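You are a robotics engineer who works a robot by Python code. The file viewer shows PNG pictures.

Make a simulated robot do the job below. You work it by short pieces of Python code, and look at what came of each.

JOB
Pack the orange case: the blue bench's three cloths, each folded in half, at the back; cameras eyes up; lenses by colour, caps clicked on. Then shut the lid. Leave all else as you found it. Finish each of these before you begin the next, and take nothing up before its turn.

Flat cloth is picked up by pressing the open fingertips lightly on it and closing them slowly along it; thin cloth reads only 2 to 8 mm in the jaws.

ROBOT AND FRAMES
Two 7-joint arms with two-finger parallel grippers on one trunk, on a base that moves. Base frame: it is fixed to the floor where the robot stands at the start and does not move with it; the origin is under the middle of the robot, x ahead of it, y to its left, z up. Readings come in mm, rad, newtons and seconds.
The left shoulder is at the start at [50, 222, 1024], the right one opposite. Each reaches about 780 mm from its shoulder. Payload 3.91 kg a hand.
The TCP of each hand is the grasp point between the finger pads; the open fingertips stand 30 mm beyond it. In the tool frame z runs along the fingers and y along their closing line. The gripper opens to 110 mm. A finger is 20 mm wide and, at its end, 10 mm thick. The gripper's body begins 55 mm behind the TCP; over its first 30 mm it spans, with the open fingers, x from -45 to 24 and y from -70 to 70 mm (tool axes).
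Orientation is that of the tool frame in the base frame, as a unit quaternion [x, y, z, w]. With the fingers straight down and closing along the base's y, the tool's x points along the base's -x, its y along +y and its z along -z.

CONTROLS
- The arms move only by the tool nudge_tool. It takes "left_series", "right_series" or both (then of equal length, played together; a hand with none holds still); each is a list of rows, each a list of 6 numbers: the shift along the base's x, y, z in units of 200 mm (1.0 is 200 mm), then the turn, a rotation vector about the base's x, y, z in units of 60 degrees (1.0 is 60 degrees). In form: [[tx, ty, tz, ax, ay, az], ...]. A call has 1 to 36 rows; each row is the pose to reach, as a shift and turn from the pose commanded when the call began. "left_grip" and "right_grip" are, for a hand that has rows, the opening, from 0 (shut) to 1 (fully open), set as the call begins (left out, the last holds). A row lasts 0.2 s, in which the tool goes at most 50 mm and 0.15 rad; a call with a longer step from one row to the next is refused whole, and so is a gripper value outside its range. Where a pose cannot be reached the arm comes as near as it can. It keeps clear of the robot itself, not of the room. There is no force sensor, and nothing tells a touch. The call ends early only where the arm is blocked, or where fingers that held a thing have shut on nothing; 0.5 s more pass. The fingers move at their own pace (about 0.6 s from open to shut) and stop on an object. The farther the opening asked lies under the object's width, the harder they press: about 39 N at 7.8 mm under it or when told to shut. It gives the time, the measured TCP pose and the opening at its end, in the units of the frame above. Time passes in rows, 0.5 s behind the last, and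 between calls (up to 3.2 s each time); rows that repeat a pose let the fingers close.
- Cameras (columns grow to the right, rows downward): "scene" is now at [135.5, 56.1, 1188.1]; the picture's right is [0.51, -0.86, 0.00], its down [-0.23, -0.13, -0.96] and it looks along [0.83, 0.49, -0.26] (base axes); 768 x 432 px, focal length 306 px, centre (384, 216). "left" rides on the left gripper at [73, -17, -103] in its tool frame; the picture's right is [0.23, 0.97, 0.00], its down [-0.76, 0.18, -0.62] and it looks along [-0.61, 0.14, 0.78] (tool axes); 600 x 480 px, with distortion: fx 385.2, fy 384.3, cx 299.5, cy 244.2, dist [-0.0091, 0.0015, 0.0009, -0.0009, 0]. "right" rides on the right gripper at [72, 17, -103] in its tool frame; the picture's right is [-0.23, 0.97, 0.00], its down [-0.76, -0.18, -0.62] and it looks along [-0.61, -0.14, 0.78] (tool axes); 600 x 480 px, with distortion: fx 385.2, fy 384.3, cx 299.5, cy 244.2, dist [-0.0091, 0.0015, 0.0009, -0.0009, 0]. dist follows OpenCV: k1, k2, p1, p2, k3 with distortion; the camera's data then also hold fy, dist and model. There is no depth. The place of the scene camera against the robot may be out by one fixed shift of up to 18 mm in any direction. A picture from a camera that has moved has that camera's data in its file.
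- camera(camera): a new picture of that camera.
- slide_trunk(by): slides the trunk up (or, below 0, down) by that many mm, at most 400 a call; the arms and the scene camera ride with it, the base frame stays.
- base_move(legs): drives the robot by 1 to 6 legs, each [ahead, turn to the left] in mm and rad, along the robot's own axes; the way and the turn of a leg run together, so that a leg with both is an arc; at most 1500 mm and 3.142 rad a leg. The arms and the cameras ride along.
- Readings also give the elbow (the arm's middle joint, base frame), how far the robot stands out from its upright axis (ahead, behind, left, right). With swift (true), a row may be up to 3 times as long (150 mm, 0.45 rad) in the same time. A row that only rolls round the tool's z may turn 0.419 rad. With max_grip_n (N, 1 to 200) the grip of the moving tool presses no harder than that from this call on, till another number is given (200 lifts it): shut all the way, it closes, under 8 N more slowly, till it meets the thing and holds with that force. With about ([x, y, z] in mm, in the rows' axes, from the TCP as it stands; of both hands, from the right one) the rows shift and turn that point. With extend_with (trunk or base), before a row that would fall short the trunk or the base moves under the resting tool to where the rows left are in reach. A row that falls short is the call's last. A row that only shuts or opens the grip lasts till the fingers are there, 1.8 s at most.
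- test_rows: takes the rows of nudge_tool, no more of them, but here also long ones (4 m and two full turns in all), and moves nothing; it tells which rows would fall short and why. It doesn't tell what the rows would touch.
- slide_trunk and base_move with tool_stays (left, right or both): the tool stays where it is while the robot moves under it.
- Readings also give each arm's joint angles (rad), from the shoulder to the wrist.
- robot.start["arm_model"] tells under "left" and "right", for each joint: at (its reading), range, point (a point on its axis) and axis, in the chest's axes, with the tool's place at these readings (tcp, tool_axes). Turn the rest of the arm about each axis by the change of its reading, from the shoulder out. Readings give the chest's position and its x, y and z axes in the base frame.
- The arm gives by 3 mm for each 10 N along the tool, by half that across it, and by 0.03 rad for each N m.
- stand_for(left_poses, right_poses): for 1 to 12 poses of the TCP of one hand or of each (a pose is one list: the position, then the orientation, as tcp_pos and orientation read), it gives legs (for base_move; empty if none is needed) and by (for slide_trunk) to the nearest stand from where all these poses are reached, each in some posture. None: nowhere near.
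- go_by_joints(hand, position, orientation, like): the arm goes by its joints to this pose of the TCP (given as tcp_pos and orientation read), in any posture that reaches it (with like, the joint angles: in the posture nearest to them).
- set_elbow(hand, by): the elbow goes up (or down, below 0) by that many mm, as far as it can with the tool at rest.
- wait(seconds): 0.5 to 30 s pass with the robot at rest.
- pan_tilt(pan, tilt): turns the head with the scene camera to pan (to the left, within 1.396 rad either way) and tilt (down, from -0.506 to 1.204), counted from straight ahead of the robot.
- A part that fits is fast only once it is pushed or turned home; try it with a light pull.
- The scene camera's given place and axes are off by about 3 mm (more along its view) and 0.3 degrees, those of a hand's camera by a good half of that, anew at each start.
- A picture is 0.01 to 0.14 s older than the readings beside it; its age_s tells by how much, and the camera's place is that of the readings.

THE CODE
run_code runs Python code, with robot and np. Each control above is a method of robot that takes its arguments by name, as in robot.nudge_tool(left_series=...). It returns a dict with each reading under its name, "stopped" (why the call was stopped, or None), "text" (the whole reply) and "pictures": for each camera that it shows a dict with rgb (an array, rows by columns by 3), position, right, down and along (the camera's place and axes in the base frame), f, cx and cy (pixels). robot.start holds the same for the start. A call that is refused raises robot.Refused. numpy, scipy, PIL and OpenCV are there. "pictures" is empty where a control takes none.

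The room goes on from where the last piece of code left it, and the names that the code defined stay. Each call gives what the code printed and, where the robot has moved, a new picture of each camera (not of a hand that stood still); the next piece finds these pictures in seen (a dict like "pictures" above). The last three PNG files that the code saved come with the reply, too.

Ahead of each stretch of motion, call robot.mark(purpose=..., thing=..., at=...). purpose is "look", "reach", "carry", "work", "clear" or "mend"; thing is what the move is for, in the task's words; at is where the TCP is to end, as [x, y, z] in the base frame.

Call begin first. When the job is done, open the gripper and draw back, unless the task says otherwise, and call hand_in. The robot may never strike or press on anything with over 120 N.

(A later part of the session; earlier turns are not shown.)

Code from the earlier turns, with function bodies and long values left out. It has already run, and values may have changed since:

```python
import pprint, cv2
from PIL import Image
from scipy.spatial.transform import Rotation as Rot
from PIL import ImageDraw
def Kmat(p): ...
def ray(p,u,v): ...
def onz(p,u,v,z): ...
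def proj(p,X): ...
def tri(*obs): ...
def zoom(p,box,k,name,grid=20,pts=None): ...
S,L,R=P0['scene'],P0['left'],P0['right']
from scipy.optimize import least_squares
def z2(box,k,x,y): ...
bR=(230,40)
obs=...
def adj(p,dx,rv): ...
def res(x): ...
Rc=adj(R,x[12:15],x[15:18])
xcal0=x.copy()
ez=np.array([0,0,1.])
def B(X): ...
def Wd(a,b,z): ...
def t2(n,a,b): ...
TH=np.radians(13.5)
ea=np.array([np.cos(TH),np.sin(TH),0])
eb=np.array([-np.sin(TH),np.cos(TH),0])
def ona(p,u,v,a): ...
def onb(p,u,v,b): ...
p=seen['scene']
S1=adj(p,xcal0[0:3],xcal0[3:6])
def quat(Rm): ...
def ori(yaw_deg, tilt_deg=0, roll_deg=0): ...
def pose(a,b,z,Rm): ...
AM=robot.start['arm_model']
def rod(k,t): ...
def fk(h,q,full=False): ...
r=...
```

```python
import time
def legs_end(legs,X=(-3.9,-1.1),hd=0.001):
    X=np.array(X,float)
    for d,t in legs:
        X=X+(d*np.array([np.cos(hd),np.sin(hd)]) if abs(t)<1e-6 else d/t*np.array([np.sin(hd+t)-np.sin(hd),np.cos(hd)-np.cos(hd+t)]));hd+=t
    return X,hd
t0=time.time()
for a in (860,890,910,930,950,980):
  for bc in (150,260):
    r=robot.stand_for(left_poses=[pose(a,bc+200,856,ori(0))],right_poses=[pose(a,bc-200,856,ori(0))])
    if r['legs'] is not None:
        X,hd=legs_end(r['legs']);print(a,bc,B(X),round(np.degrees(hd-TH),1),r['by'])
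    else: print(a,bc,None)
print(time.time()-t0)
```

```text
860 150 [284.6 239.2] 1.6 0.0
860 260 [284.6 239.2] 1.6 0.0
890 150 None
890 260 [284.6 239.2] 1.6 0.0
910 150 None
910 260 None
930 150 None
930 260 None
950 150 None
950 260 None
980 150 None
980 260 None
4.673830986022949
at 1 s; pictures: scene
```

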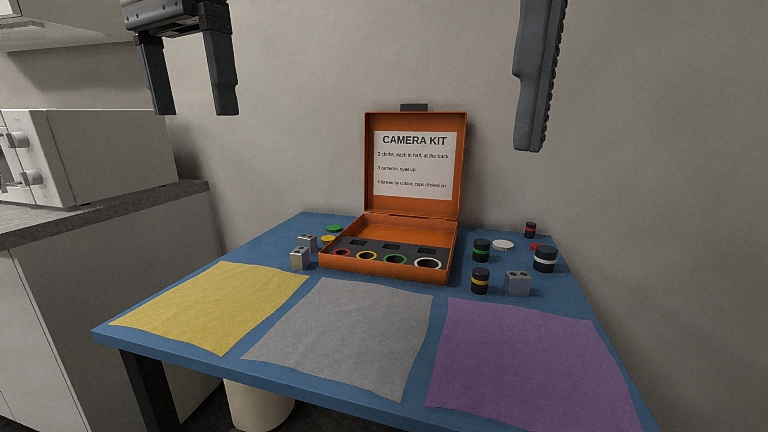

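```python
def Rz(t): return rod(ez,t)
def chest_of(a,b,hd_deg,zc): return Wd(a,b,zc),Rz(TH+np.radians(hd_deg))
def ik(h,p,Rt,chest,q0,elbow_dz=None,w=0.02):
    c,Rc_=chest;pl=Rc_.T@(p-c);Rl=Rc_.T@Rt;rg=np.array(AM[h]['range'])
    def f(q):
        pp,RR,pts,_=fk(h,q,True)
        r=list(pp-pl)+list(200*Rot.from_matrix(RR@Rl.T).as_rotvec())+list(w*(q-q0))
        if elbow_dz is not None: r.append(0.02*(pts[3][2]-elbow_dz))
        return np.array(r)
    s_=least_squares(f,np.clip(q0,rg[:,0]+1e-3,rg[:,1]-1e-3),bounds=(rg[:,0],rg[:,1]))
    pp,RR,pts,_=fk(h,s_.x,True)
    return s_.x,np.linalg.norm(s_.fun[:6]),pts[3]
qL0=np.array([0.6,0.8,0.9,1.6,0.3,1.4,0.0]);qR0=qL0*np.array([1,1,-1,1,-1,1,-1])
def fmt(q): return '['+' '.join('%5.2f'%v for v in q)+']'
for name,hd,pl,pr in [('yel hover',20,(550,590,1000,ori(-90)),(550,390,1000,ori(90))),('yel pinch',20,(550,590,854,ori(-90)),(550,390,854,ori(90))),
   ('grey pinch',0,(550,312,854,ori(-90)),(550,112,854,ori(90))),('bay hi',0,(975,312,1000,ori(-90,35)),(975,112,1000,ori(90,35))),('bay lo',0,(870,312,860,ori(-90,35)),(870,112,860,ori(90,35)))]:
    ch=chest_of(285,212,hd,1124)
    for h,pp,q0 in(('left',pl,qL0),('right',pr,qR0)):
        for dz in (-60,-120):
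            q,e,el=ik(h,Wd(*pp[:3]),pp[3],ch,q0,dz);print(name,h,fmt(q),round(e,1),el)
```

```text
yel hover left [ 1.62 -0.40  1.44  1.71  1.48  2.01 -0.10] 101.3 [331.2 124.1  17.3]
yel hover left [ 1.62 -0.40  1.44  1.71  1.48  2.01 -0.10] 101.3 [331.2 124.1  17.3]
yel hover right [ 1.36 -0.06 -1.17  1.77  1.43 -2.01  0.54] 0.0 [ 341.1 -184.5  -53.2]
yel hover right [ 1.36 -0.06 -1.17  1.77  1.43 -2.01  0.54] 0.0 [ 341.1 -184.5  -53.2]
yel pinch left [ 0.34 -0.40  0.39  2.07  2.53  2.01  0.58] 42.0 [ 160.2  112.9 -254.7]
yel pinch left [ 0.34 -0.40  0.39  2.07  2.53  2.01  0.58] 42.0 [ 160.2  112.9 -254.7]
yel pinch right [ 1.37  0.02 -1.66  1.76  1.36 -1.52  0.53] 0.0 [ 341.9 -209.6  -60. ]
yel pinch right [ 1.15  0.02 -1.46  1.76  1.17 -1.74  0.46] 0.0 [ 322.8 -209.  -120. ]
grey pinch left [ 2.09 -0.40  2.57  2.48  1.75  1.18 -0.32] 146.0 [299.7 115.9 123.8]
grey pinch left [ 2.09 -0.40  2.57  2.48  1.75  1.18 -0.32] 146.0 [299.7 115.9 123.8]
grey pinch right [ 0.66  0.56 -1.04  2.36 -2.16  2.01  3.00] 7.0 [ 218.7 -365.4 -200. ]
grey pinch right [ 0.66  0.56 -1.04  2.36 -2.16  2.01  3.00] 7.0 [ 218.7 -365.4 -200. ]
bay hi left [ 1.32  0.09 -0.80  0.89 -2.60  1.41  2.10] 0.0 [342.  233.7 -60. ]
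bay hi left [ 1.24 -0.02 -0.51  0.89 -2.86  1.47  1.97] 0.0 [337.  206.8 -80. ]
bay hi right [ 1.32  0.09 -0.80  0.89 -2.60  1.41  2.10] 0.0 [ 342.  -233.6  -60. ]
bay hi right [ 1.24 -0.02 -0.51  0.89 -2.86  1.47  1.97] 0.0 [ 337.  -206.9  -79.9]
bay lo left [ 1.35  0.46 -1.62  1.50 -2.33  1.15  2.79] 0.0 [318.6 337.2 -60. ]
bay lo left [ 1.10  0.43 -1.25  1.50 -2.52  1.31  2.61] 0.0 [ 301.1  329.5 -120. ]
bay lo right [ 1.35  0.46 -1.62  1.50 -2.33  1.15  2.79] 0.0 [ 318.6 -337.2  -60. ]
bay lo right [ 1.10  0.43 -1.25  1.50 -2.52  1.31  2.61] 0.0 [ 301.1 -329.5 -120. ]
at 1 s; pictures: none, as the robot has not moved
```

```python
q00=np.array([1.1,0.5,-1.4,1.8,1.2,-1.6,0.])
for name,hd,pl,pr in [('yel hover',20,(550,590,970,ori(-90)),(550,390,970,ori(90))),('yel pinch',20,(550,590,854,ori(-90)),(550,390,854,ori(90))),
   ('grey pinch',0,(550,312,854,ori(-90)),(550,112,854,ori(90))),('grey up',0,(550,312,1020,ori(-90)),(550,112,1020,ori(90))),('bay hi',0,(975,312,1000,ori(-90,35)),(975,112,1000,ori(90,35))),('bay lo',0,(870,312,860,ori(-90,35)),(870,112,860,ori(90,35)))]:
  for zc in (1124,1184):
    ch=chest_of(285,212,hd,zc)
    for h,pp in(('left',pl),('right',pr)):
        if hd==0 and h=='right': continue
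        for dz in (-60,-140):
            q,e,el=ik(h,Wd(*pp[:3]),pp[3],ch,q00,dz);print(name,zc,h,fmt(q),round(e,1),el)
```

```text
yel hover 1124 left [ 1.12  1.05 -0.90  2.07  1.50 -1.92 -0.98] 0.0 [201.7 471.9 -60. ]
yel hover 1124 left [ 0.99  0.98 -0.74  2.07  1.45 -2.01 -0.99] 0.0 [205.5 462.7 -83.6]
yel hover 1124 right [ 1.35 -0.03 -1.26  1.79  1.41 -1.92  0.54] 0.0 [ 340.8 -193.9  -60. ]
yel hover 1124 right [ 1.27 -0.06 -1.19  1.79  1.34 -2.01  0.52] 0.0 [ 334.6 -186.   -81.5]
yel hover 1184 left [ 1.10  1.10 -1.10  2.08  1.41 -1.71 -1.00] 0.0 [188.7 479.4 -60. ]
yel hover 1184 left [ 0.69  0.89 -0.57  2.08  1.21 -2.01 -1.09] 0.0 [ 187.   447.5 -139.5]
yel hover 1184 right [ 1.36  0.02 -1.47  1.79  1.39 -1.71  0.53] 0.0 [ 341.8 -208.1  -60. ]
yel hover 1184 right [ 1.06 -0.05 -1.22  1.79  1.11 -2.01  0.43] 0.0 [ 312.5 -188.8 -137.6]
yel pinch 1124 left [ 1.13  1.11 -1.33  2.04  1.33 -1.52 -1.01] 0.0 [187.2 480.2 -60. ]
yel pinch 1124 left [ 0.63  0.95 -0.70  2.04  1.14 -1.81 -1.11] 0.0 [ 170.8  456.3 -140. ]
yel pinch 1124 right [ 1.37  0.02 -1.66  1.76  1.36 -1.52  0.53] 0.0 [ 341.9 -209.6  -60. ]
yel pinch 1124 right [ 1.07  0.01 -1.39  1.76  1.10 -1.81  0.42] 0.0 [ 312.9 -205.8 -140. ]
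yel pinch 1184 left [ 1.19  1.08 -1.59  1.96  1.26 -1.31 -0.99] 0.0 [197.  474.7 -60. ]
yel pinch 1184 left [ 0.62  0.97 -0.88  1.96  1.07 -1.60 -1.12] 0.0 [ 164.9  459.2 -140. ]
yel pinch 1184 right [ 1.39 -0.01 -1.87  1.68  1.35 -1.31  0.53] 0.0 [ 341.3 -199.   -60. ]
yel pinch 1184 right [ 1.08  0.03 -1.58  1.68  1.08 -1.60  0.42] 0.0 [ 313.2 -212.1 -140. ]
grey pinch 1124 left [ 1.34  0.65 -1.69  2.36  1.25 -1.52  0.16] 0.0 [291.4 386.9 -60. ]
grey pinch 1124 left [ 0.96  0.63 -1.33  2.36  1.13 -1.81  0.04] 0.0 [ 259.1  382.4 -140. ]
grey pinch 1184 left [ 1.36  0.60 -1.94  2.27  1.11 -1.32  0.19] 0.0 [298.8 375.4 -60. ]
grey pinch 1184 left [ 0.97  0.66 -1.54  2.27  0.98 -1.61  0.02] 0.0 [ 254.2  388.6 -140. ]
grey up 1124 left [ 1.38  0.52 -1.02  2.35  1.78 -2.01  0.26] 0.0 [314.  355.3 -39.7]
grey up 1124 left [ 1.38  0.52 -1.02  2.35  1.78 -2.01  0.26] 0.1 [313.9 355.4 -39.8]
grey up 1184 left [ 1.31  0.59 -1.21  2.40  1.58 -1.87  0.20] 0.0 [300.  373.4 -60. ]
grey up 1184 left [ 1.17  0.54 -1.08  2.40  1.53 -2.01  0.20] 0.0 [296.7 360.2 -95.2]
bay hi 1124 left [ 1.32  0.09 -0.80  0.89  0.55 -1.41 -1.04] 0.0 [342.  233.7 -60. ]
bay hi 1124 left [ 1.18 -0.21 -0.09  0.89 -0.13 -1.48 -1.37] 0.0 [326.6 158.6 -91.9]
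bay hi 1184 left [ 1.34  0.18 -1.15  0.89  0.78 -1.22 -0.89] 0.0 [340.2 256.2 -60. ]
bay hi 1184 left [ 1.07 -0.20 -0.11  0.89 -0.13 -1.38 -1.36] 0.0 [ 315.   161.4 -122.7]
bay lo 1124 left [ 1.35  0.46 -1.62  1.50  0.81 -1.15 -0.35] 0.0 [318.6 337.2 -60. ]
bay lo 1124 left [ 1.02  0.40 -1.13  1.50  0.55 -1.35 -0.61] 0.0 [ 293.8  321.8 -140. ]
bay lo 1184 left [ 1.38  0.40 -1.85  1.40  0.80 -0.97 -0.21] 0.0 [325. 321. -60.]
bay lo 1184 left [ 1.03  0.41 -1.32  1.40  0.55 -1.17 -0.50] 0.0 [ 293.7  322.2 -140. ]
at 1 s; pictures: none, as the robot has not moved
```

```python
print('right wall',B(onz(Rc,0,75,0)),B(onz(Rc,195,277,0)))
ST={}
def upd(r):
    global last
    last=r
    for h in('left','right'):
        if h+'_tcp_pos' in r:
            ST[h]=dict(p=np.array(r[h+'_tcp_pos'],float),R=Rot.from_quat(r[h+'_orientation']).as_matrix(),w=r[h+'_gripper_width'],q=np.array(r[h+'_joint angles']))
    if 'chest position' in r: ST['chest']=(np.array(r['chest position'],float),np.array(r['chest axes'],float).T)
    if 'robot x, y, heading' in r: ST['base']=r['robot x, y, heading']
    return r
def show(r=None):
    r=r or last
    print('t',r.get('time_s'),'stopped',r.get('stopped'),{k:v for k,v in r.items() if k not in robot.start and k not in('text','pictures')})
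    for h in('left','right'):
        d=ST[h];print(' ',h,B(d['p']),'z-axis',(B(d['R'][:,2])*100).round(1),'y-axis',(B(d['R'][:,1])*100).round(1),'w',d['w'],fmt(d['q']))
    bx=ST['base'];print('  base',B(bx[:2]),round(np.degrees(bx[2]-TH),2),'chest',B(ST['chest'][0]),'out',r.get('stands out'),'head',r.get('head pan, tilt'))
robot.mark(purpose="reach",thing="yellow cloth",at=[float(v) for v in Wd(550,590,1000)])
upd(robot.slide_trunk(by=160));show()
goal=chest_of(285,212,20,ST['chest'][0][2])
tg={}
for h,pp in(('left',(550,590,1000,ori(-90))),('right',(550,390,1000,ori(90)))):
    q,e,el=ik(h,Wd(*pp[:3]),pp[3],goal,q00,-70)
    pl,Rl=fk(h,q);c,Rc_=ST['chest']
    tg[h]=(c+Rc_@pl,Rc_@Rl,q);print(h,tg[h][0],fmt(q))
for h in('left','right'):
    try:
        upd(robot.go_by_joints(hand=h,position=[float(v) for v in tg[h][0]],orientation=[float(v) for v in quat(tg[h][1])],like=[float(v) for v in tg[h][2]]));show()
    except robot.Refused as e: print(h,'refused',e)
```

```text
right wall [   85.4 -1020.3     0. ] [1089.6 -995.1    0. ]
t 3.5 stopped None {}
  left [ 425.1  335.8 1356.9] z-axis [  -0.    -0.2 -100. ] y-axis [23.7 97.1 -0.2] w 110.0 [-0.05  2.43  0.33  1.21  2.37 -2.01 -0.01]
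  right [ 274.9  -49.8 1345.5] z-axis [   0.2   -0.  -100. ] y-axis [23.3 97.2  0. ] w 110.0 [ 2.72  0.13 -1.80  1.35 -0.45  1.80 -1.92]
  base [-4.  -0.2] -13.44 chest [   0.2   -0.  1183.4] out [380.0, 290.0, 500.0, 310.0] head [0.525, 0.326]
left [ 378.5  264.6 1000. ] [ 1.04  1.06 -0.92  2.08  1.44 -1.85 -1.00]
right [ 310.1   76.6 1000. ] [ 1.32 -0.01 -1.33  1.80  1.37 -1.85  0.52]
t 6.8 stopped None {}
  left [429.8 168.6 999.8] z-axis [  -0.2   -0.1 -100. ] y-axis [ 83.4 -55.1  -0.1] w 110.0 [ 1.05  1.06 -0.93  2.08  1.44 -1.84 -1.00]
  right [ 274.6  -49.5 1346. ] z-axis [   0.4   -0.1 -100. ] y-axis [23.3 97.2  0. ] w 110.0 [ 2.72  0.13 -1.80  1.35 -0.45  1.79 -1.92]
  base [-4.  -0.2] -13.44 chest [   0.     0.  1184.2] out [450.0, 290.0, 540.0, 300.0] head [0.525, 0.326]
t 11.9 stopped None {}
  left [429.5 169.1 999.9] z-axis [  -0.2   -0.1 -100. ] y-axis [ 83.4 -55.1  -0.1] w 110.0 [ 1.05  1.06 -0.92  2.08  1.44 -1.85 -1.00]
  right [319.1   1.7 999.6] z-axis [  -0.2   -0.1 -100. ] y-axis [-83.3  55.4   0.1] w 110.0 [ 1.36  0.00 -1.37  1.80  1.41 -1.81  0.53]
  base [-4.  -0.2] -13.44 chest [   0.     0.  1183.2] out [450.0, 290.0, 540.0, 290.0] head [0.525, 0.326]
at 12 s; pictures: scene, right, left
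```

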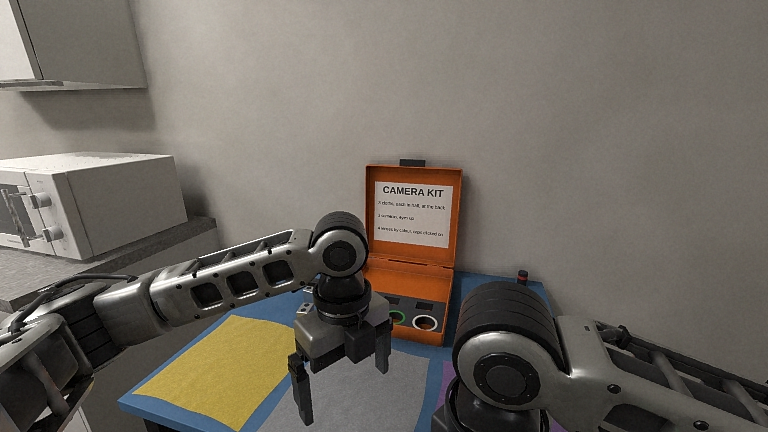

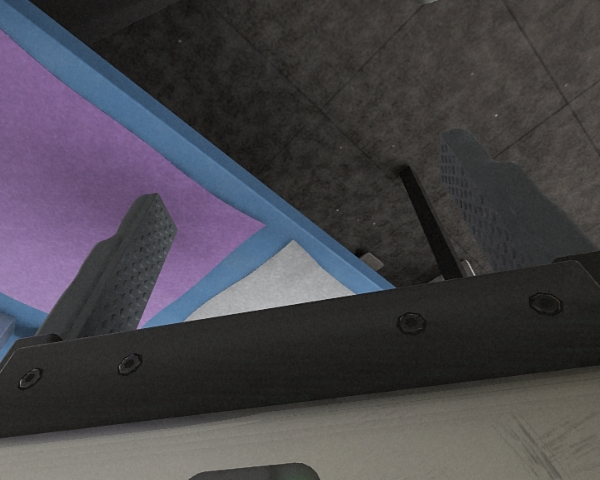

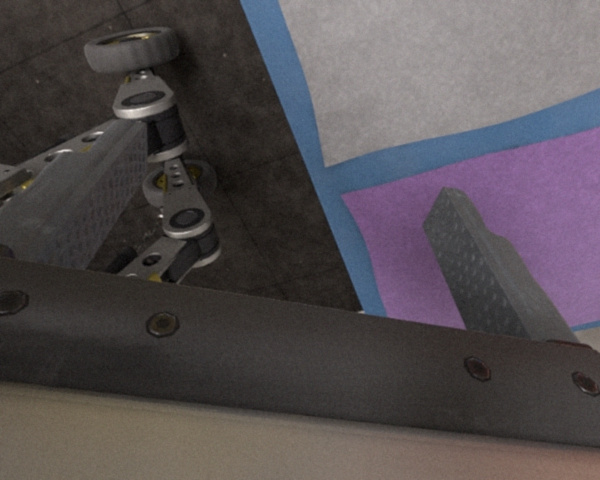

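```python
P1=dict(seen)
zoom(seen['left'],(290,130,390,230),8,'a.png');zoom(seen['right'],(230,190,330,290),8,'b.png')
r=robot.stand_for(left_poses=[pose(975,312,965,ori(-90,35)),pose(870,312,860,ori(-90,35))],right_poses=[pose(975,112,965,ori(90,35)),pose(870,112,860,ori(90,35))])
X,hd=legs_end(r['legs']);print(B(X),round(np.degrees(hd-TH),1),r['by'])
print('wheel',B(onz(seen['left'],130,50,90)),B(onz(seen['left'],180,180,90)))
for z in (300,450,600): print('knee',z,B(onz(seen['left'],145,100,z)),B(onz(seen['left'],190,220,z)))
print('leg',B(onz(seen['right'],403,168,0)))
```

```text
[284.6 239.2] 1.6 -100.0
wheel [ -1.  183.3  90. ] [ -75.  -167.6   90. ]
knee 300 [ 65.8 104.3 300. ] [  -1.9 -192.7  300. ]
knee 450 [138.6 129.4 450. ] [  83.6 -112.2  450. ]
knee 600 [211.5 154.4 600. ] [169.  -31.7 600. ]
leg [452.  577.1   0. ]
at 12 s; pictures: scene, a.png, b.png
```

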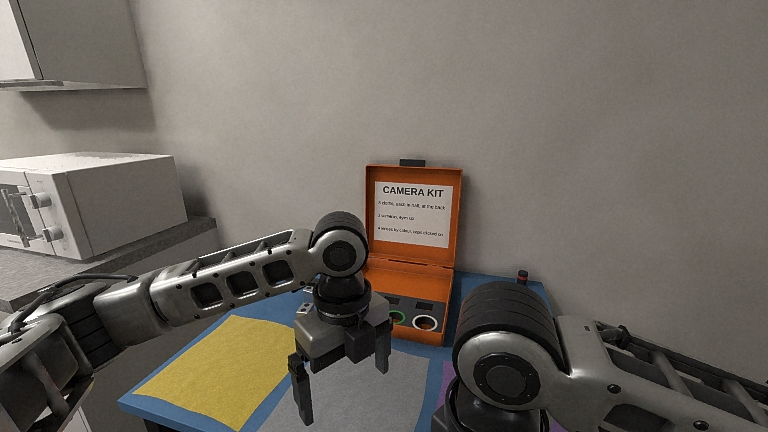

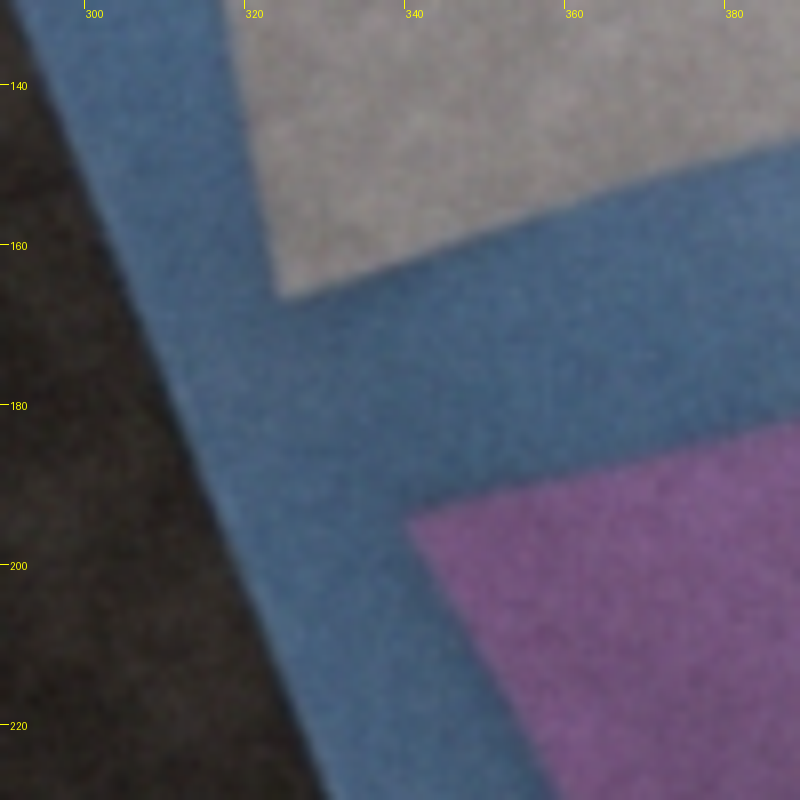

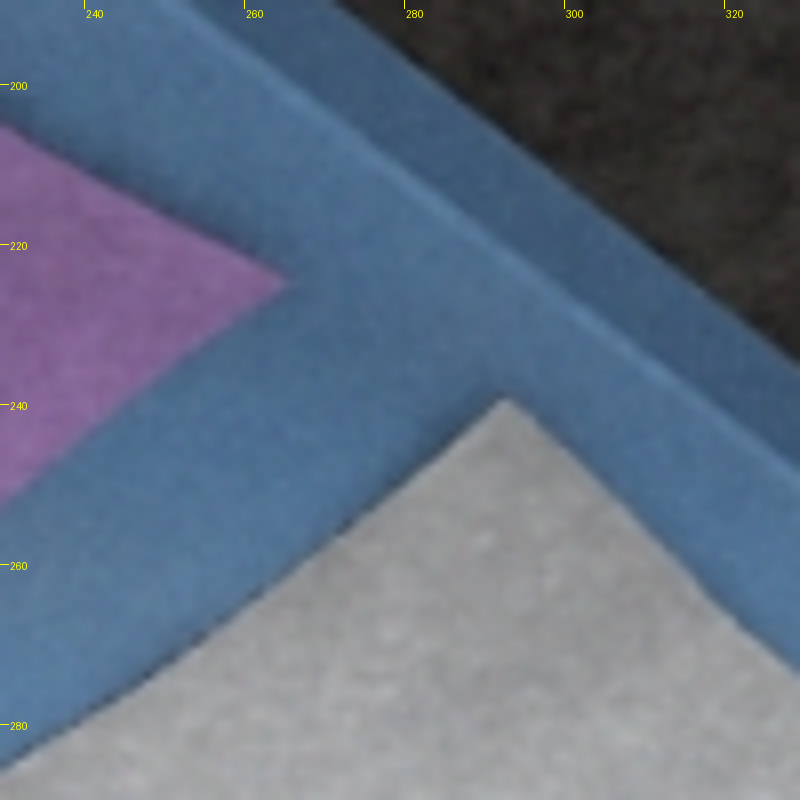

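```python
for k,a,b in(('gFR',z2((290,130),8,279,302),z2((230,190),8,508,395)),('pFL',z2((290,130),8,404,518),z2((230,190),8,294,285))):
    X,e=tri((P1['left'],*a),(P1['right'],*b));print(k,B(X),e)
    X,e=tri((P1['left'],*a),(P1['right'],*b),(L,*obs[k]['L']),(R,*obs[k]['R']));print(k,B(X),e)
def q_(lp,rp):
    kw={}
    if lp: kw['left_poses']=lp
    if rp: kw['right_poses']=rp
    r=robot.stand_for(**kw)
    if r['legs'] is None: return None
    X,hd=legs_end(r['legs'],ST['base'][:2],ST['base'][2]);return B(X),round(np.degrees(hd-TH),1),round(r['by']+ST['chest'][0][2])
for z in (856,960,1060):
  for a in (760,800,840,870):
    print(z,a,q_([pose(a,440,z,ori(0))],[pose(a,40,z,ori(0))]))
```

```text
gFR [424.9  94.8 821.9] [1.3, 1.3]
gFR [423.8  92.7 822.8] [3.0, 1.7, 2.6, 1.9]
pFL [429.5  66.5 822.6] [1.2, 1.2]
pFL [428.3  64.3 823.2] [3.0, 2.0, 2.5, 2.1]
856 760 (array([267.2, 166.3]), np.float64(1.5), 1183)
856 800 (array([284.6, 239.2]), np.float64(1.6), 1083)
856 840 (array([284.6, 239.2]), np.float64(1.6), 1083)
856 870 (array([284.6, 239.2]), np.float64(1.6), 1083)
960 760 (array([267.2, 166.3]), np.float64(1.5), 1183)
960 800 (array([284.6, 239.2]), np.float64(1.6), 1183)
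960 840 (array([284.6, 239.2]), np.float64(1.6), 1183)
960 870 (array([284.6, 239.2]), np.float64(1.6), 1183)
1060 760 (array([267.2, 166.3]), np.float64(1.5), 1183)
1060 800 (array([284.6, 239.2]), np.float64(1.6), 1183)
1060 840 (array([284.6, 239.2]), np.float64(1.6), 1183)
1060 870 (array([284.6, 239.2]), np.float64(1.6), 1183)
at 12 s; pictures: scene
```

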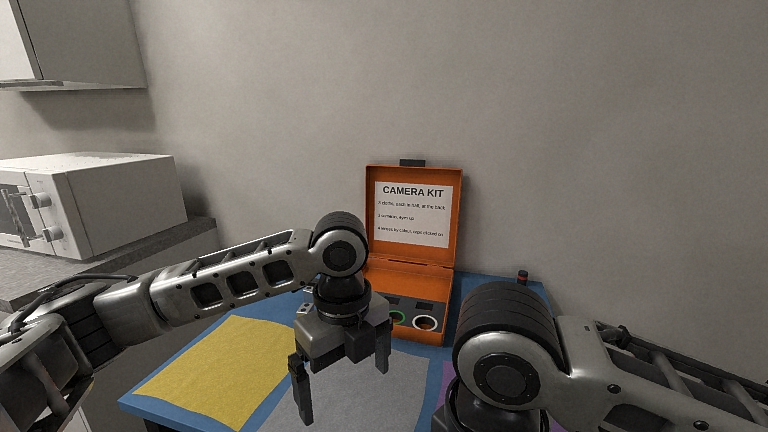

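```python
def rel(a0,b0,hd,x,y,z):
    t=np.radians(hd);return pose(a0+x*np.cos(t)-y*np.sin(t),b0+x*np.sin(t)+y*np.cos(t),z,ori(hd))
for hd in (16.5,31.5,46.5,-13.5,-28.5,-43.5):
  for a0,b0 in ((284.6,239.2),(267.2,166.3),(302,312)):
    print(hd,a0,q_([rel(a0,b0,hd,615,222,1010)],[rel(a0,b0,hd,615,-222,1010)]))
```

```text
16.5 284.6 None
16.5 267.2 None
16.5 302 None
31.5 284.6 None
31.5 267.2 None
31.5 302 None
46.5 284.6 None
46.5 267.2 (array([155.9, 347.2]), np.float64(46.6), 1183)
46.5 302 None
-13.5 284.6 None
-13.5 267.2 (array([ 745.7, -411.3]), np.float64(46.5), 1183)
-13.5 302 None
-28.5 284.6 None
-28.5 267.2 (array([ 745.7, -411.3]), np.float64(-13.4), 883)
-28.5 302 None
-43.5 284.6 (array([ 655.9, -466. ]), np.float64(-28.4), 883)
-43.5 267.2 (array([ 329.2, -542.3]), np.float64(-13.4), 1183)
-43.5 302 (array([ 745.7, -411.3]), np.float64(-73.4), 1183)
at 12 s; pictures: scene
```

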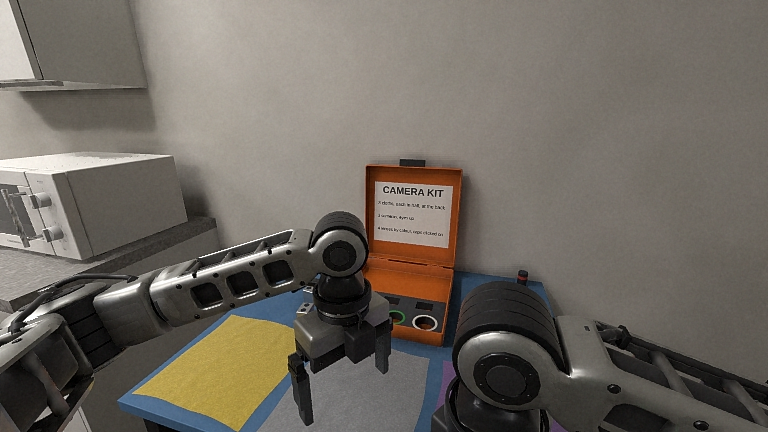

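```python
for z in (1010,900):
 for hd in (1.5,16.5,31.5,-13.5,-28.5):
  for a0,b0 in ((284.6,239.2),(267.2,166.3)):
    print(z,hd,a0,q_([rel(a0,b0,hd,590,222,z)],[rel(a0,b0,hd,590,-222,z)]))
```

```text
1010 1.5 284.6 (array([284.6, 239.2]), np.float64(1.6), 1183)
1010 1.5 267.2 (array([284.6, 239.2]), np.float64(1.6), 1183)
1010 16.5 284.6 None
1010 16.5 267.2 (array([229.1, 329.6]), np.float64(16.5), 1183)
1010 31.5 284.6 None
1010 31.5 267.2 None
1010 -13.5 284.6 None
1010 -13.5 267.2 (array([ 745.7, -411.3]), np.float64(46.5), 1183)
1010 -28.5 284.6 None
1010 -28.5 267.2 (array([ 745.7, -411.3]), np.float64(-13.4), 883)
900 1.5 284.6 (array([284.6, 239.2]), np.float64(1.6), 1083)
900 1.5 267.2 (array([284.6, 239.2]), np.float64(1.6), 1083)
900 16.5 284.6 None
900 16.5 267.2 (array([229.1, 329.6]), np.float64(16.5), 1083)
900 31.5 284.6 None
900 31.5 267.2 None
900 -13.5 284.6 None
900 -13.5 267.2 (array([ 745.7, -411.3]), np.float64(46.5), 1083)
900 -28.5 284.6 (array([ 728.5, -483.9]), np.float64(-43.5), 1083)
900 -28.5 267.2 (array([ 745.7, -411.3]), np.float64(-13.4), 783)
at 12 s; pictures: scene
```

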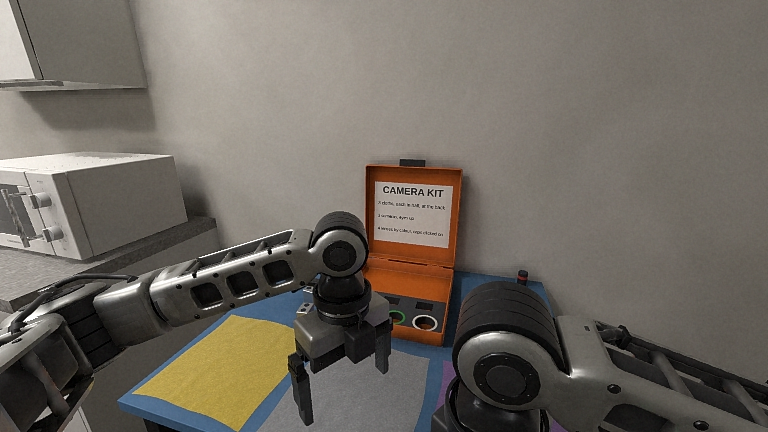

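```python
robot.mark(purpose="look",thing="yellow cloth",at=[float(v) for v in ST['left']['p']])
upd(robot.pan_tilt(pan=0.3,tilt=1.15));show()
```

```text
t 13.4 stopped None {}
  left [429.6 169.  999.9] z-axis [  -0.2   -0.1 -100. ] y-axis [ 83.4 -55.1  -0.1] w 110.0 [ 1.05  1.06 -0.92  2.08  1.44 -1.85 -1.00]
  right [319.3   1.7 999.5] z-axis [  -0.2   -0.1 -100. ] y-axis [-83.4  55.1   0.1] w 110.0 [ 1.36  0.00 -1.37  1.80  1.41 -1.81  0.53]
  base [-4.  -0.2] -13.44 chest [   0.     0.  1183.2] out [450.0, 290.0, 540.0, 290.0] head [0.3, 1.15]
at 13 s; pictures: scene
```

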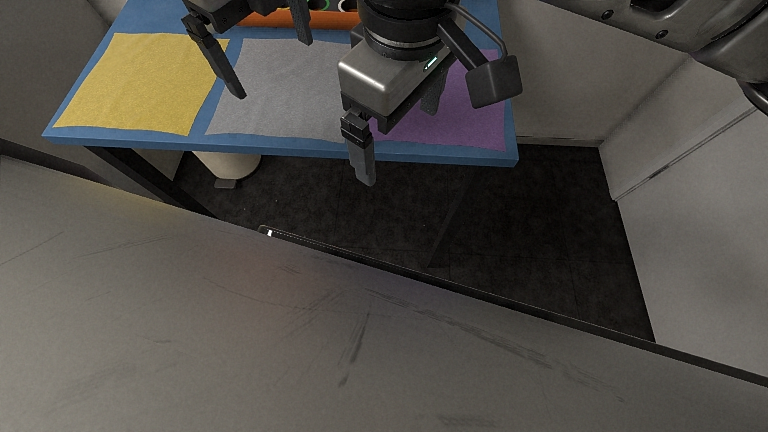

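```python
def biarc(a,b,hd_deg):
    bx=ST['base'];G=Wd(a,b,0)[:2];H=TH+np.radians(hd_deg)
    def f(v):
        X,hd=legs_end([[v[0],v[1]],[v[0],H-bx[2]-v[1]]],bx[:2],bx[2]);return X-G
    s_=least_squares(f,[180,1.2]);return [[float(s_.x[0]),float(s_.x[1])],[float(s_.x[0]),float(H-bx[2]-s_.x[1])]]
lg=biarc(228,205,14);print(lg)
robot.mark(purpose="reach",thing="yellow cloth",at=[float(v) for v in Wd(531,553,1000)])
upd(robot.base_move(legs=lg));show()
```

```text
[[170.51367119553956, 1.670575223016908], [170.51367119553956, -1.1916096787184673]]
t 21.1 stopped None {}
  left [516.4 566.  999.9] z-axis [  -0.    -0.3 -100. ] y-axis [99.8 -7.  -0. ] w 110.0 [ 1.05  1.06 -0.92  2.08  1.44 -1.85 -1.00]
  right [502.7 366.6 999.9] z-axis [   0.    0. -100.] y-axis [-99.7   7.1   0. ] w 110.0 [ 1.36  0.00 -1.37  1.80  1.41 -1.81  0.53]
  base [222.7 208.8] 15.95 chest [ 225.   208.1 1183.2] out [450.0, 290.0, 540.0, 290.0] head [0.3, 1.15]
at 21 s; pictures: scene, right, left
```

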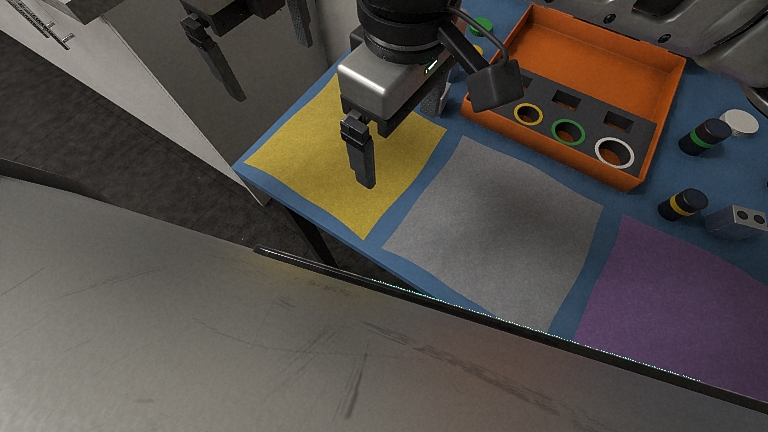

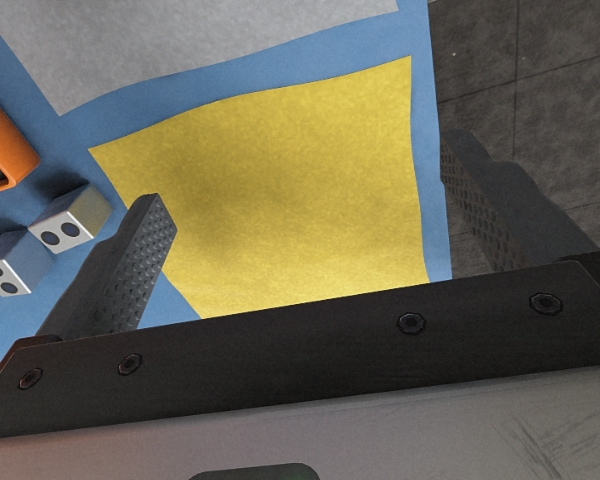

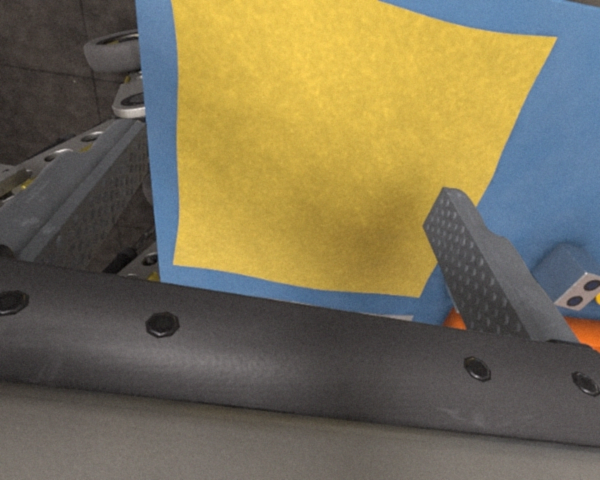

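```python
P2=dict(seen)
def ortho(p,a0,a1,b0,b1,z,k=2,name=None,grid=50,pts=None):
    # picture: up = +a, left = +b
    aa=a1-(np.arange(int((a1-a0)*k))+.5)/k;bb_=b1-(np.arange(int((b1-b0)*k))+.5)/k
    A,Bb=np.meshgrid(aa,bb_,indexing='ij');X=A[...,None]*ea+Bb[...,None]*eb+z*ez
    Xc=X-p['position'];xc=Xc@p['right'];yc=Xc@p['down'];zc=Xc@p['along'];zc=np.where(zc>1,zc,1e-3)
    xn,yn=xc/zc,yc/zc
    if 'dist' in p:
        k1,k2,p1,p2,_=p['dist'];r2=xn*xn+yn*yn;f_=1+k1*r2+k2*r2*r2
        xn,yn=xn*f_+2*p1*xn*yn+p2*(r2+2*xn*xn),yn*f_+p1*(r2+2*yn*yn)+2*p2*xn*yn
    u=np.clip(p['f']*xn+p['cx'],-1e4,1e4);v=np.clip(p.get('fy',p['f'])*yn+p['cy'],-1e4,1e4)
    im=cv2.remap(p['rgb'],u.astype(np.float32),v.astype(np.float32),cv2.INTER_CUBIC)
    if name is None: return im
    I=Image.fromarray(im);d=ImageDraw.Draw(I,'RGBA')
    for a in range(int(np.ceil(a0/grid))*grid,int(a1)+1,grid):
        y=(a1-a)*k;d.line([0,y,I.width,y],fill=(255,255,255,70));d.text((2,y+1),str(a),fill=(255,255,0,255))
    for b in range(int(np.ceil(b0/grid))*grid,int(b1)+1,grid):
        x_=(b1-b)*k;d.line([x_,0,x_,I.height],fill=(255,255,255,70));d.text((x_+2,2),str(b),fill=(255,255,0,255))
    if pts is not None:
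        for a,b in pts:
            x_,y=(b1-b)*k,(a1-a)*k;d.line([x_-5,y,x_+5,y],fill=(255,0,0,255));d.line([x_,y-5,x_,y+5],fill=(255,0,0,255))
    if name!='img': I.save(name)
    return I
def side(ims,name):
    Wt=sum(i.width for i in ims);Ht=max(i.height for i in ims);o=Image.new('RGB',(Wt,Ht));x_=0
    for i in ims: o.paste(i,(x_,0));x_+=i.width
    o.save(name)
def corner(p,u,v,w=5):
    g=cv2.cvtColor(p['rgb'],cv2.COLOR_RGB2LAB)[...,2].astype(np.float32)
    c=cv2.cornerSubPix(g,np.array([[[u,v]]],np.float32),(w,w),(-1,-1),(3,50,.01));return tuple(c[0,0].astype(float))
for k,a,b in(('yFR',(174,264),(411,56)),('yBR',(420,297),(88,150))):
    a=corner(P2['left'],*a);b=corner(P2['right'],*b);X,e=tri((P2['left'],*a),(P2['right'],*b));print(k,a,b,B(X),e)
print('yBL',B(onz(P2['left'],*corner(P2['left'],556,37),823)))
side([ortho(P2[c],390,710,330,650,823,1.6,'img') for c in('left','right','scene')],'a.png')
```

```text
yFR (np.float64(172.5368194580078), np.float64(263.9783935546875)) (np.float64(410.3564147949219), np.float64(54.73955154418945)) [424.9 374.7 823.5] [2.5, 2.5]
yBR (np.float64(418.4950866699219), np.float64(297.0343017578125)) (np.float64(87.13853454589844), np.float64(148.40914916992188)) [674.7 367.7 823. ] [0.2, 0.2]
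yBL [678.6 616.8 823. ]
at 21 s; pictures: a.png
```

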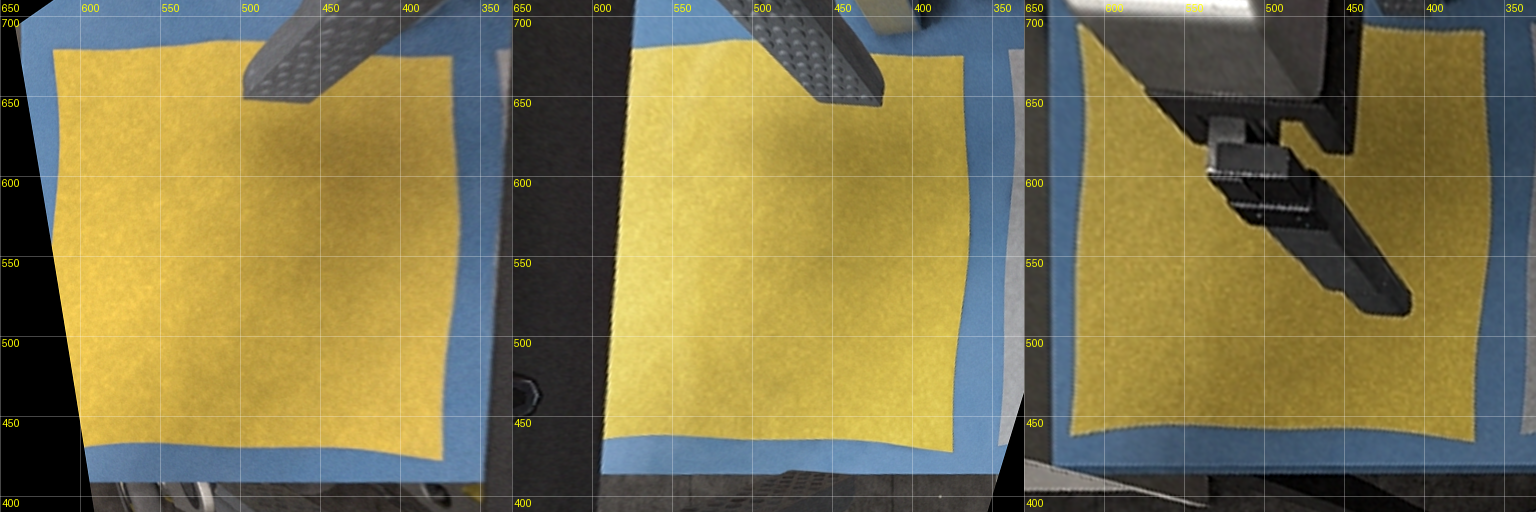

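```python
CMD={}
def sync(*hs):
    for h in hs or('left','right'): CMD[h]=(ST[h]['p'].copy(),ST[h]['R'].copy())
def dense(p0,R0,wps,rnd=0.35,n=60):
    P=[p0]+[np.array(w[0],float) for w in wps];V=[np.zeros(3)]+[Rot.from_matrix(w[1]@R0.T).as_rotvec() for w in wps]
    K=np.array([np.r_[a,b] for a,b in zip(P,V)]);m=len(K)-1
    u=np.linspace(0,m,n*m+1);i=np.minimum(u.astype(int),m-1);Q=K[i]+(u-i)[:,None]*(K[i+1]-K[i])
    if rnd>0:
        for j in range(1,m):
            sel=np.abs(u-j)<rnd;t=((u[sel]-j+rnd)/(2*rnd))[:,None]
            A_=K[j]+rnd*(K[j-1]-K[j]);C_=K[j]+rnd*(K[j+1]-K[j]);Q[sel]=(1-t)**2*A_+2*t*(1-t)*K[j]+t*t*C_
    return Q
def plan(left=None,right=None,v=42,w=0.135,v0=16,vend=10,acc=12,rnd=0.35,hold=0):
    D={h:dense(*CMD[h],wp,rnd) for h,wp in(('left',left),('right',right)) if wp}
    ds=np.max([np.maximum(np.linalg.norm(np.diff(Q[:,:3],axis=0),axis=1),np.linalg.norm(np.diff(Q[:,3:],axis=0),axis=1)*v/w) for Q in D.values()],0)+1e-6
    sS=np.r_[0,np.cumsum(ds)];Lt=sS[-1];sm=(sS[1:]+sS[:-1])/2
    vv=np.minimum(v,np.minimum(np.sqrt(v0**2+2*acc*sm),np.sqrt(vend**2+2*acc*(Lt-sm))))
    T=np.r_[0,np.cumsum(ds/vv)];n=max(1,int(np.ceil(T[-1])));ts=np.linspace(0,T[-1],n+1)[1:]
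    out={}
    for h,Q in D.items():
        Z=np.stack([np.interp(ts,T,Q[:,k]) for k in range(6)],1);Z=np.vstack([Z]+[Z[-1:]]*hold)
        out[h]=np.c_[(Z[:,:3]-CMD[h][0])/200,Z[:,3:]/np.radians(60)]
    return out
def test(**kw):
    rows=plan(**kw);r=robot.test_rows(**{h+'_series':v.tolist() for h,v in rows.items()});print(len(list(rows.values())[0]),'rows:',r['text']);return r
def move(left=None,right=None,lg=None,rg=None,n=None,quiet=False,**kw):
    rows=plan(left,right,**kw);args={h+'_series':v.tolist() for h,v in rows.items()}
    assert len(list(rows.values())[0])<=36,len(list(rows.values())[0])
    if lg is not None: args['left_grip']=lg/110
    if rg is not None: args['right_grip']=rg/110
    if n is not None: args['max_grip_n']=n
    r=upd(robot.nudge_tool(**args))
    for h,v in rows.items():
        CMD[h]=(CMD[h][0]+v[-1,:3]*200,Rot.from_rotvec(v[-1,3:]*np.radians(60)).as_matrix()@CMD[h][1])
    if not quiet:
        show()
        for h in rows: print('  err',h,B(ST[h]['p']-CMD[h][0]),(B(Rot.from_matrix(ST[h]['R']@CMD[h][1].T).as_rotvec())*1000),'rows',len(rows[h]))
    return r
def wp(a,b,z,Rm): return (Wd(a,b,z),Rm)
def mark(pu,th,a,b,z): robot.mark(purpose=pu,thing=th,at=[round(float(v),1) for v in Wd(a,b,z)])
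sync()
OL,OR=ori(-90),ori(90)
mark("reach","yellow cloth",555,595,852)
kw=dict(left=[wp(555,595,900,OL),wp(555,595,860,OL)],right=[wp(552,389,900,OR),wp(552,389,860,OR)])
test(**kw)
move(lg=50,rg=50,**kw)
```

```text
6 rows: every row is in reach
t 22.7 stopped None {"left joints allow a turn about the tool's z of": [1.92, -4.538], "right joints allow a turn about the tool's z of": [3.316, -3.142]}
  left [555.5 595.  860.1] z-axis [  -0.1    0.2 -100. ] y-axis [100.   -0.2  -0.1] w 49.8 [ 0.84  0.96 -1.06  1.77  1.16 -1.54 -1.14]
  right [552.4 389.4 860.1] z-axis [   0.2   -0.3 -100. ] y-axis [-100.     0.3   -0.2] w 50.1 [ 1.20 -0.01 -1.60  1.48  1.20 -1.51  0.22]
  base [222.8 208.9] 15.95 chest [ 225.2  208.2 1183.4] out [480.0, 290.0, 530.0, 290.0] head [0.3, 1.15]
  err left [ 0.5 -0.   0.1] [ 1.6  1.2 -1.8] rows 6
  err right [0.4 0.4 0.1] [-3.1 -2.5 -3.1] rows 6
at 23 s; pictures: scene, right, left
```

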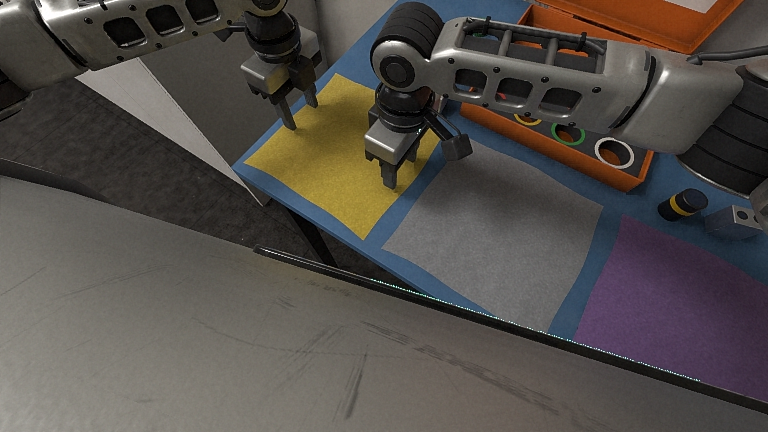

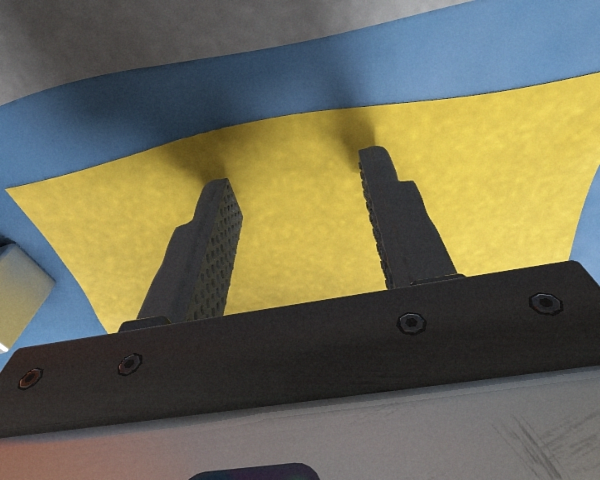

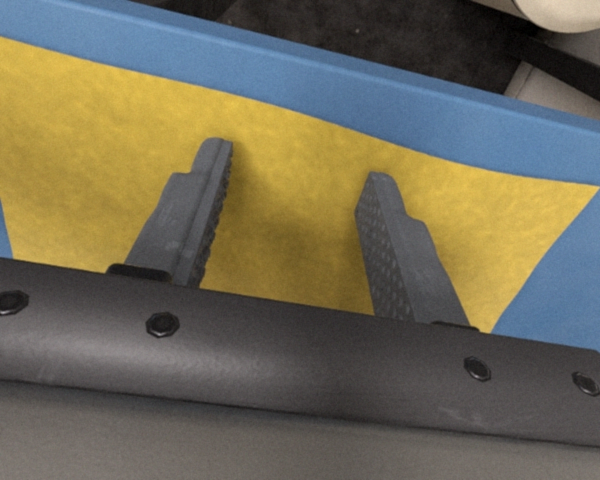

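```python
P3=dict(seen)
c3=corner(P3['right'],6,189,4);print(c3,B(onz(P3['right'],*c3,823)))
X,e=tri((P3['right'],*c3),(P2['right'],87.1,148.4),(P2['left'],418.5,297));print(B(X),e)
side([ortho(P3[c],390,710,330,650,823,1.6,'img') for c in('left','right')],'a.png')
mark("work","yellow cloth",555,595,851)
move(left=[wp(555,595,851,OL)],right=[wp(552,389,851,OR)],v=5,v0=5,vend=4)
```

```text
(np.float64(4.550191879272461), np.float64(188.5948944091797)) [673.6 367.4 823. ]
[674.6 367.6 822.6] [0.5, 0.5, 0.1]
t 23.4 stopped None {"left joints allow a turn about the tool's z of": [1.92, -4.538], "right joints allow a turn about the tool's z of": [3.316, -3.142]}
  left [555.4 595.  851.3] z-axis [  -0.1    0.2 -100. ] y-axis [100.   -0.2  -0.1] w 49.8 [ 0.83  0.95 -1.06  1.76  1.15 -1.52 -1.14]
  right [552.1 389.5 851.9] z-axis [   0.2   -0.3 -100. ] y-axis [-100.     0.3   -0.2] w 50.1 [ 1.19 -0.01 -1.61  1.47  1.19 -1.50  0.21]
  base [222.8 208.9] 15.95 chest [ 225.2  208.1 1183.4] out [480.0, 290.0, 530.0, 290.0] head [0.3, 1.15]
  err left [ 0.4 -0.   0.3] [ 1.6  1.2 -1.8] rows 2
  err right [0.1 0.5 0.9] [-3.1 -2.5 -3.1] rows 2
at 23 s; pictures: scene, right, left, a.png
```

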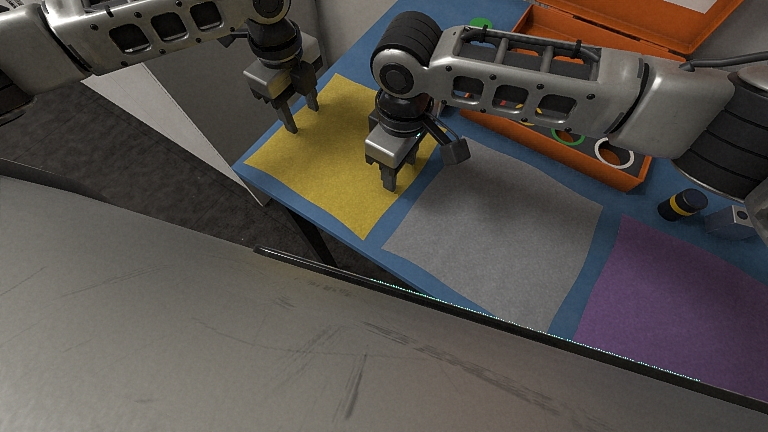

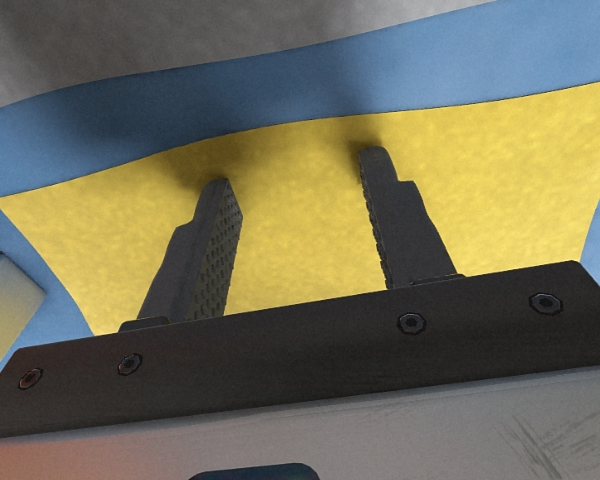

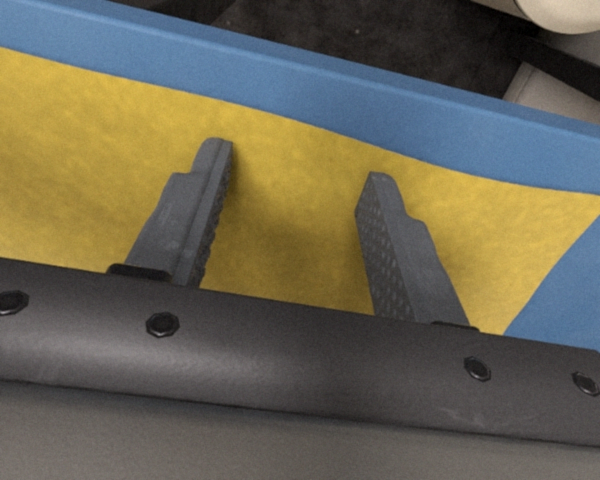

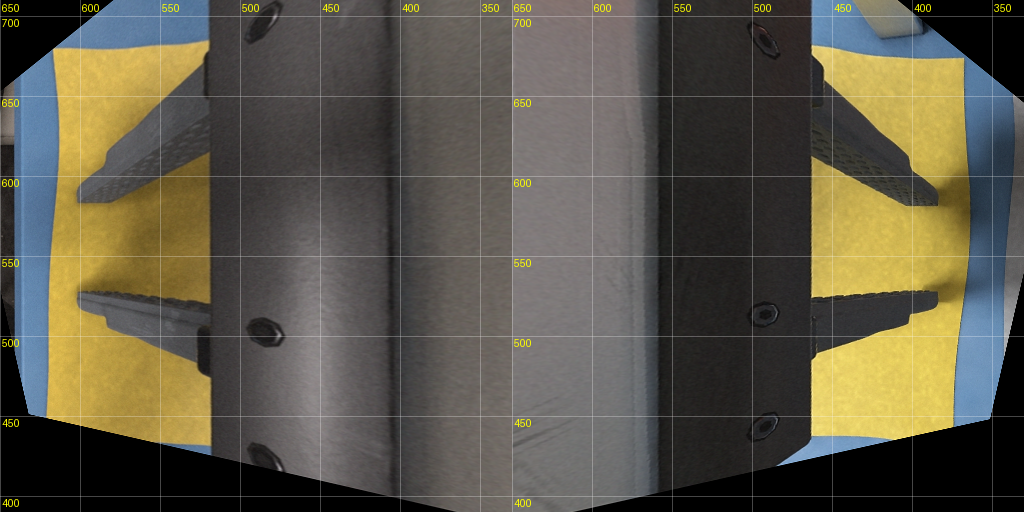

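```python
move(left=[wp(555,595,849.3,OL)],right=[wp(552,389,849.8,OR)],v=5,v0=5,vend=4)
def grip(lg=None,rg=None,n=None,rows=1):
    args={}
    if lg is not None: args.update(left_series=[[0]*6]*rows,left_grip=lg/110)
    if rg is not None: args.update(right_series=[[0]*6]*rows,right_grip=rg/110)
    if n is not None: args['max_grip_n']=n
    r=upd(robot.nudge_tool(**args));show()
    for h in('left','right'):
        if h+'_series' in args: print('  err',h,B(ST[h]['p']-CMD[h][0]))
    return r
ez_=[(ST[h]['p']-CMD[h][0])[2] for h in('left','right')]
if min(ez_)>1.0: grip(0,0,n=7)
```

```text
t 23.8 stopped None {"left joints allow a turn about the tool's z of": [1.92, -4.538], "right joints allow a turn about the tool's z of": [3.316, -3.142]}
  left [555.5 595.  851. ] z-axis [   0.     0.3 -100. ] y-axis [100.   -0.2   0. ] w 49.8 [ 0.83  0.95 -1.06  1.76  1.15 -1.52 -1.14]
  right [552.2 389.5 851.8] z-axis [   0.2   -0.3 -100. ] y-axis [-100.     0.3   -0.2] w 50.1 [ 1.19 -0.01 -1.61  1.47  1.19 -1.50  0.21]
  base [222.8 208.9] 15.95 chest [ 224.8  207.9 1183.5] out [480.0, 290.0, 530.0, 290.0] head [0.3, 1.15]
  err left [ 0.5 -0.   1.7] [ 2.8 -0.3 -1.8] rows 1
  err right [0.2 0.5 2. ] [-3.1 -2.5 -3.1] rows 1
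t 27.6 stopped None {"left joints allow a turn about the tool's z of": [1.92, -4.538], "right joints allow a turn about the tool's z of": [3.316, -3.142]}
  left [556.3 594.6 851.3] z-axis [   0.2    0.1 -100. ] y-axis [100.   -0.5   0.2] w 2.4 [ 0.83  0.95 -1.06  1.76  1.15 -1.52 -1.14]
  right [551.8 389.5 851.8] z-axis [   0.3   -0.  -100. ] y-axis [-100.    -0.3   -0.3] w 2.2 [ 1.18 -0.01 -1.61  1.47  1.19 -1.50  0.21]
  base [222.8 208.9] 15.95 chest [ 225.   207.9 1183.4] out [480.0, 290.0, 530.0, 290.0] head [0.3, 1.15]
  err left [ 1.3 -0.4  2. ]
  err right [-0.2  0.5  2. ]
at 28 s; pictures: scene, right, left
```

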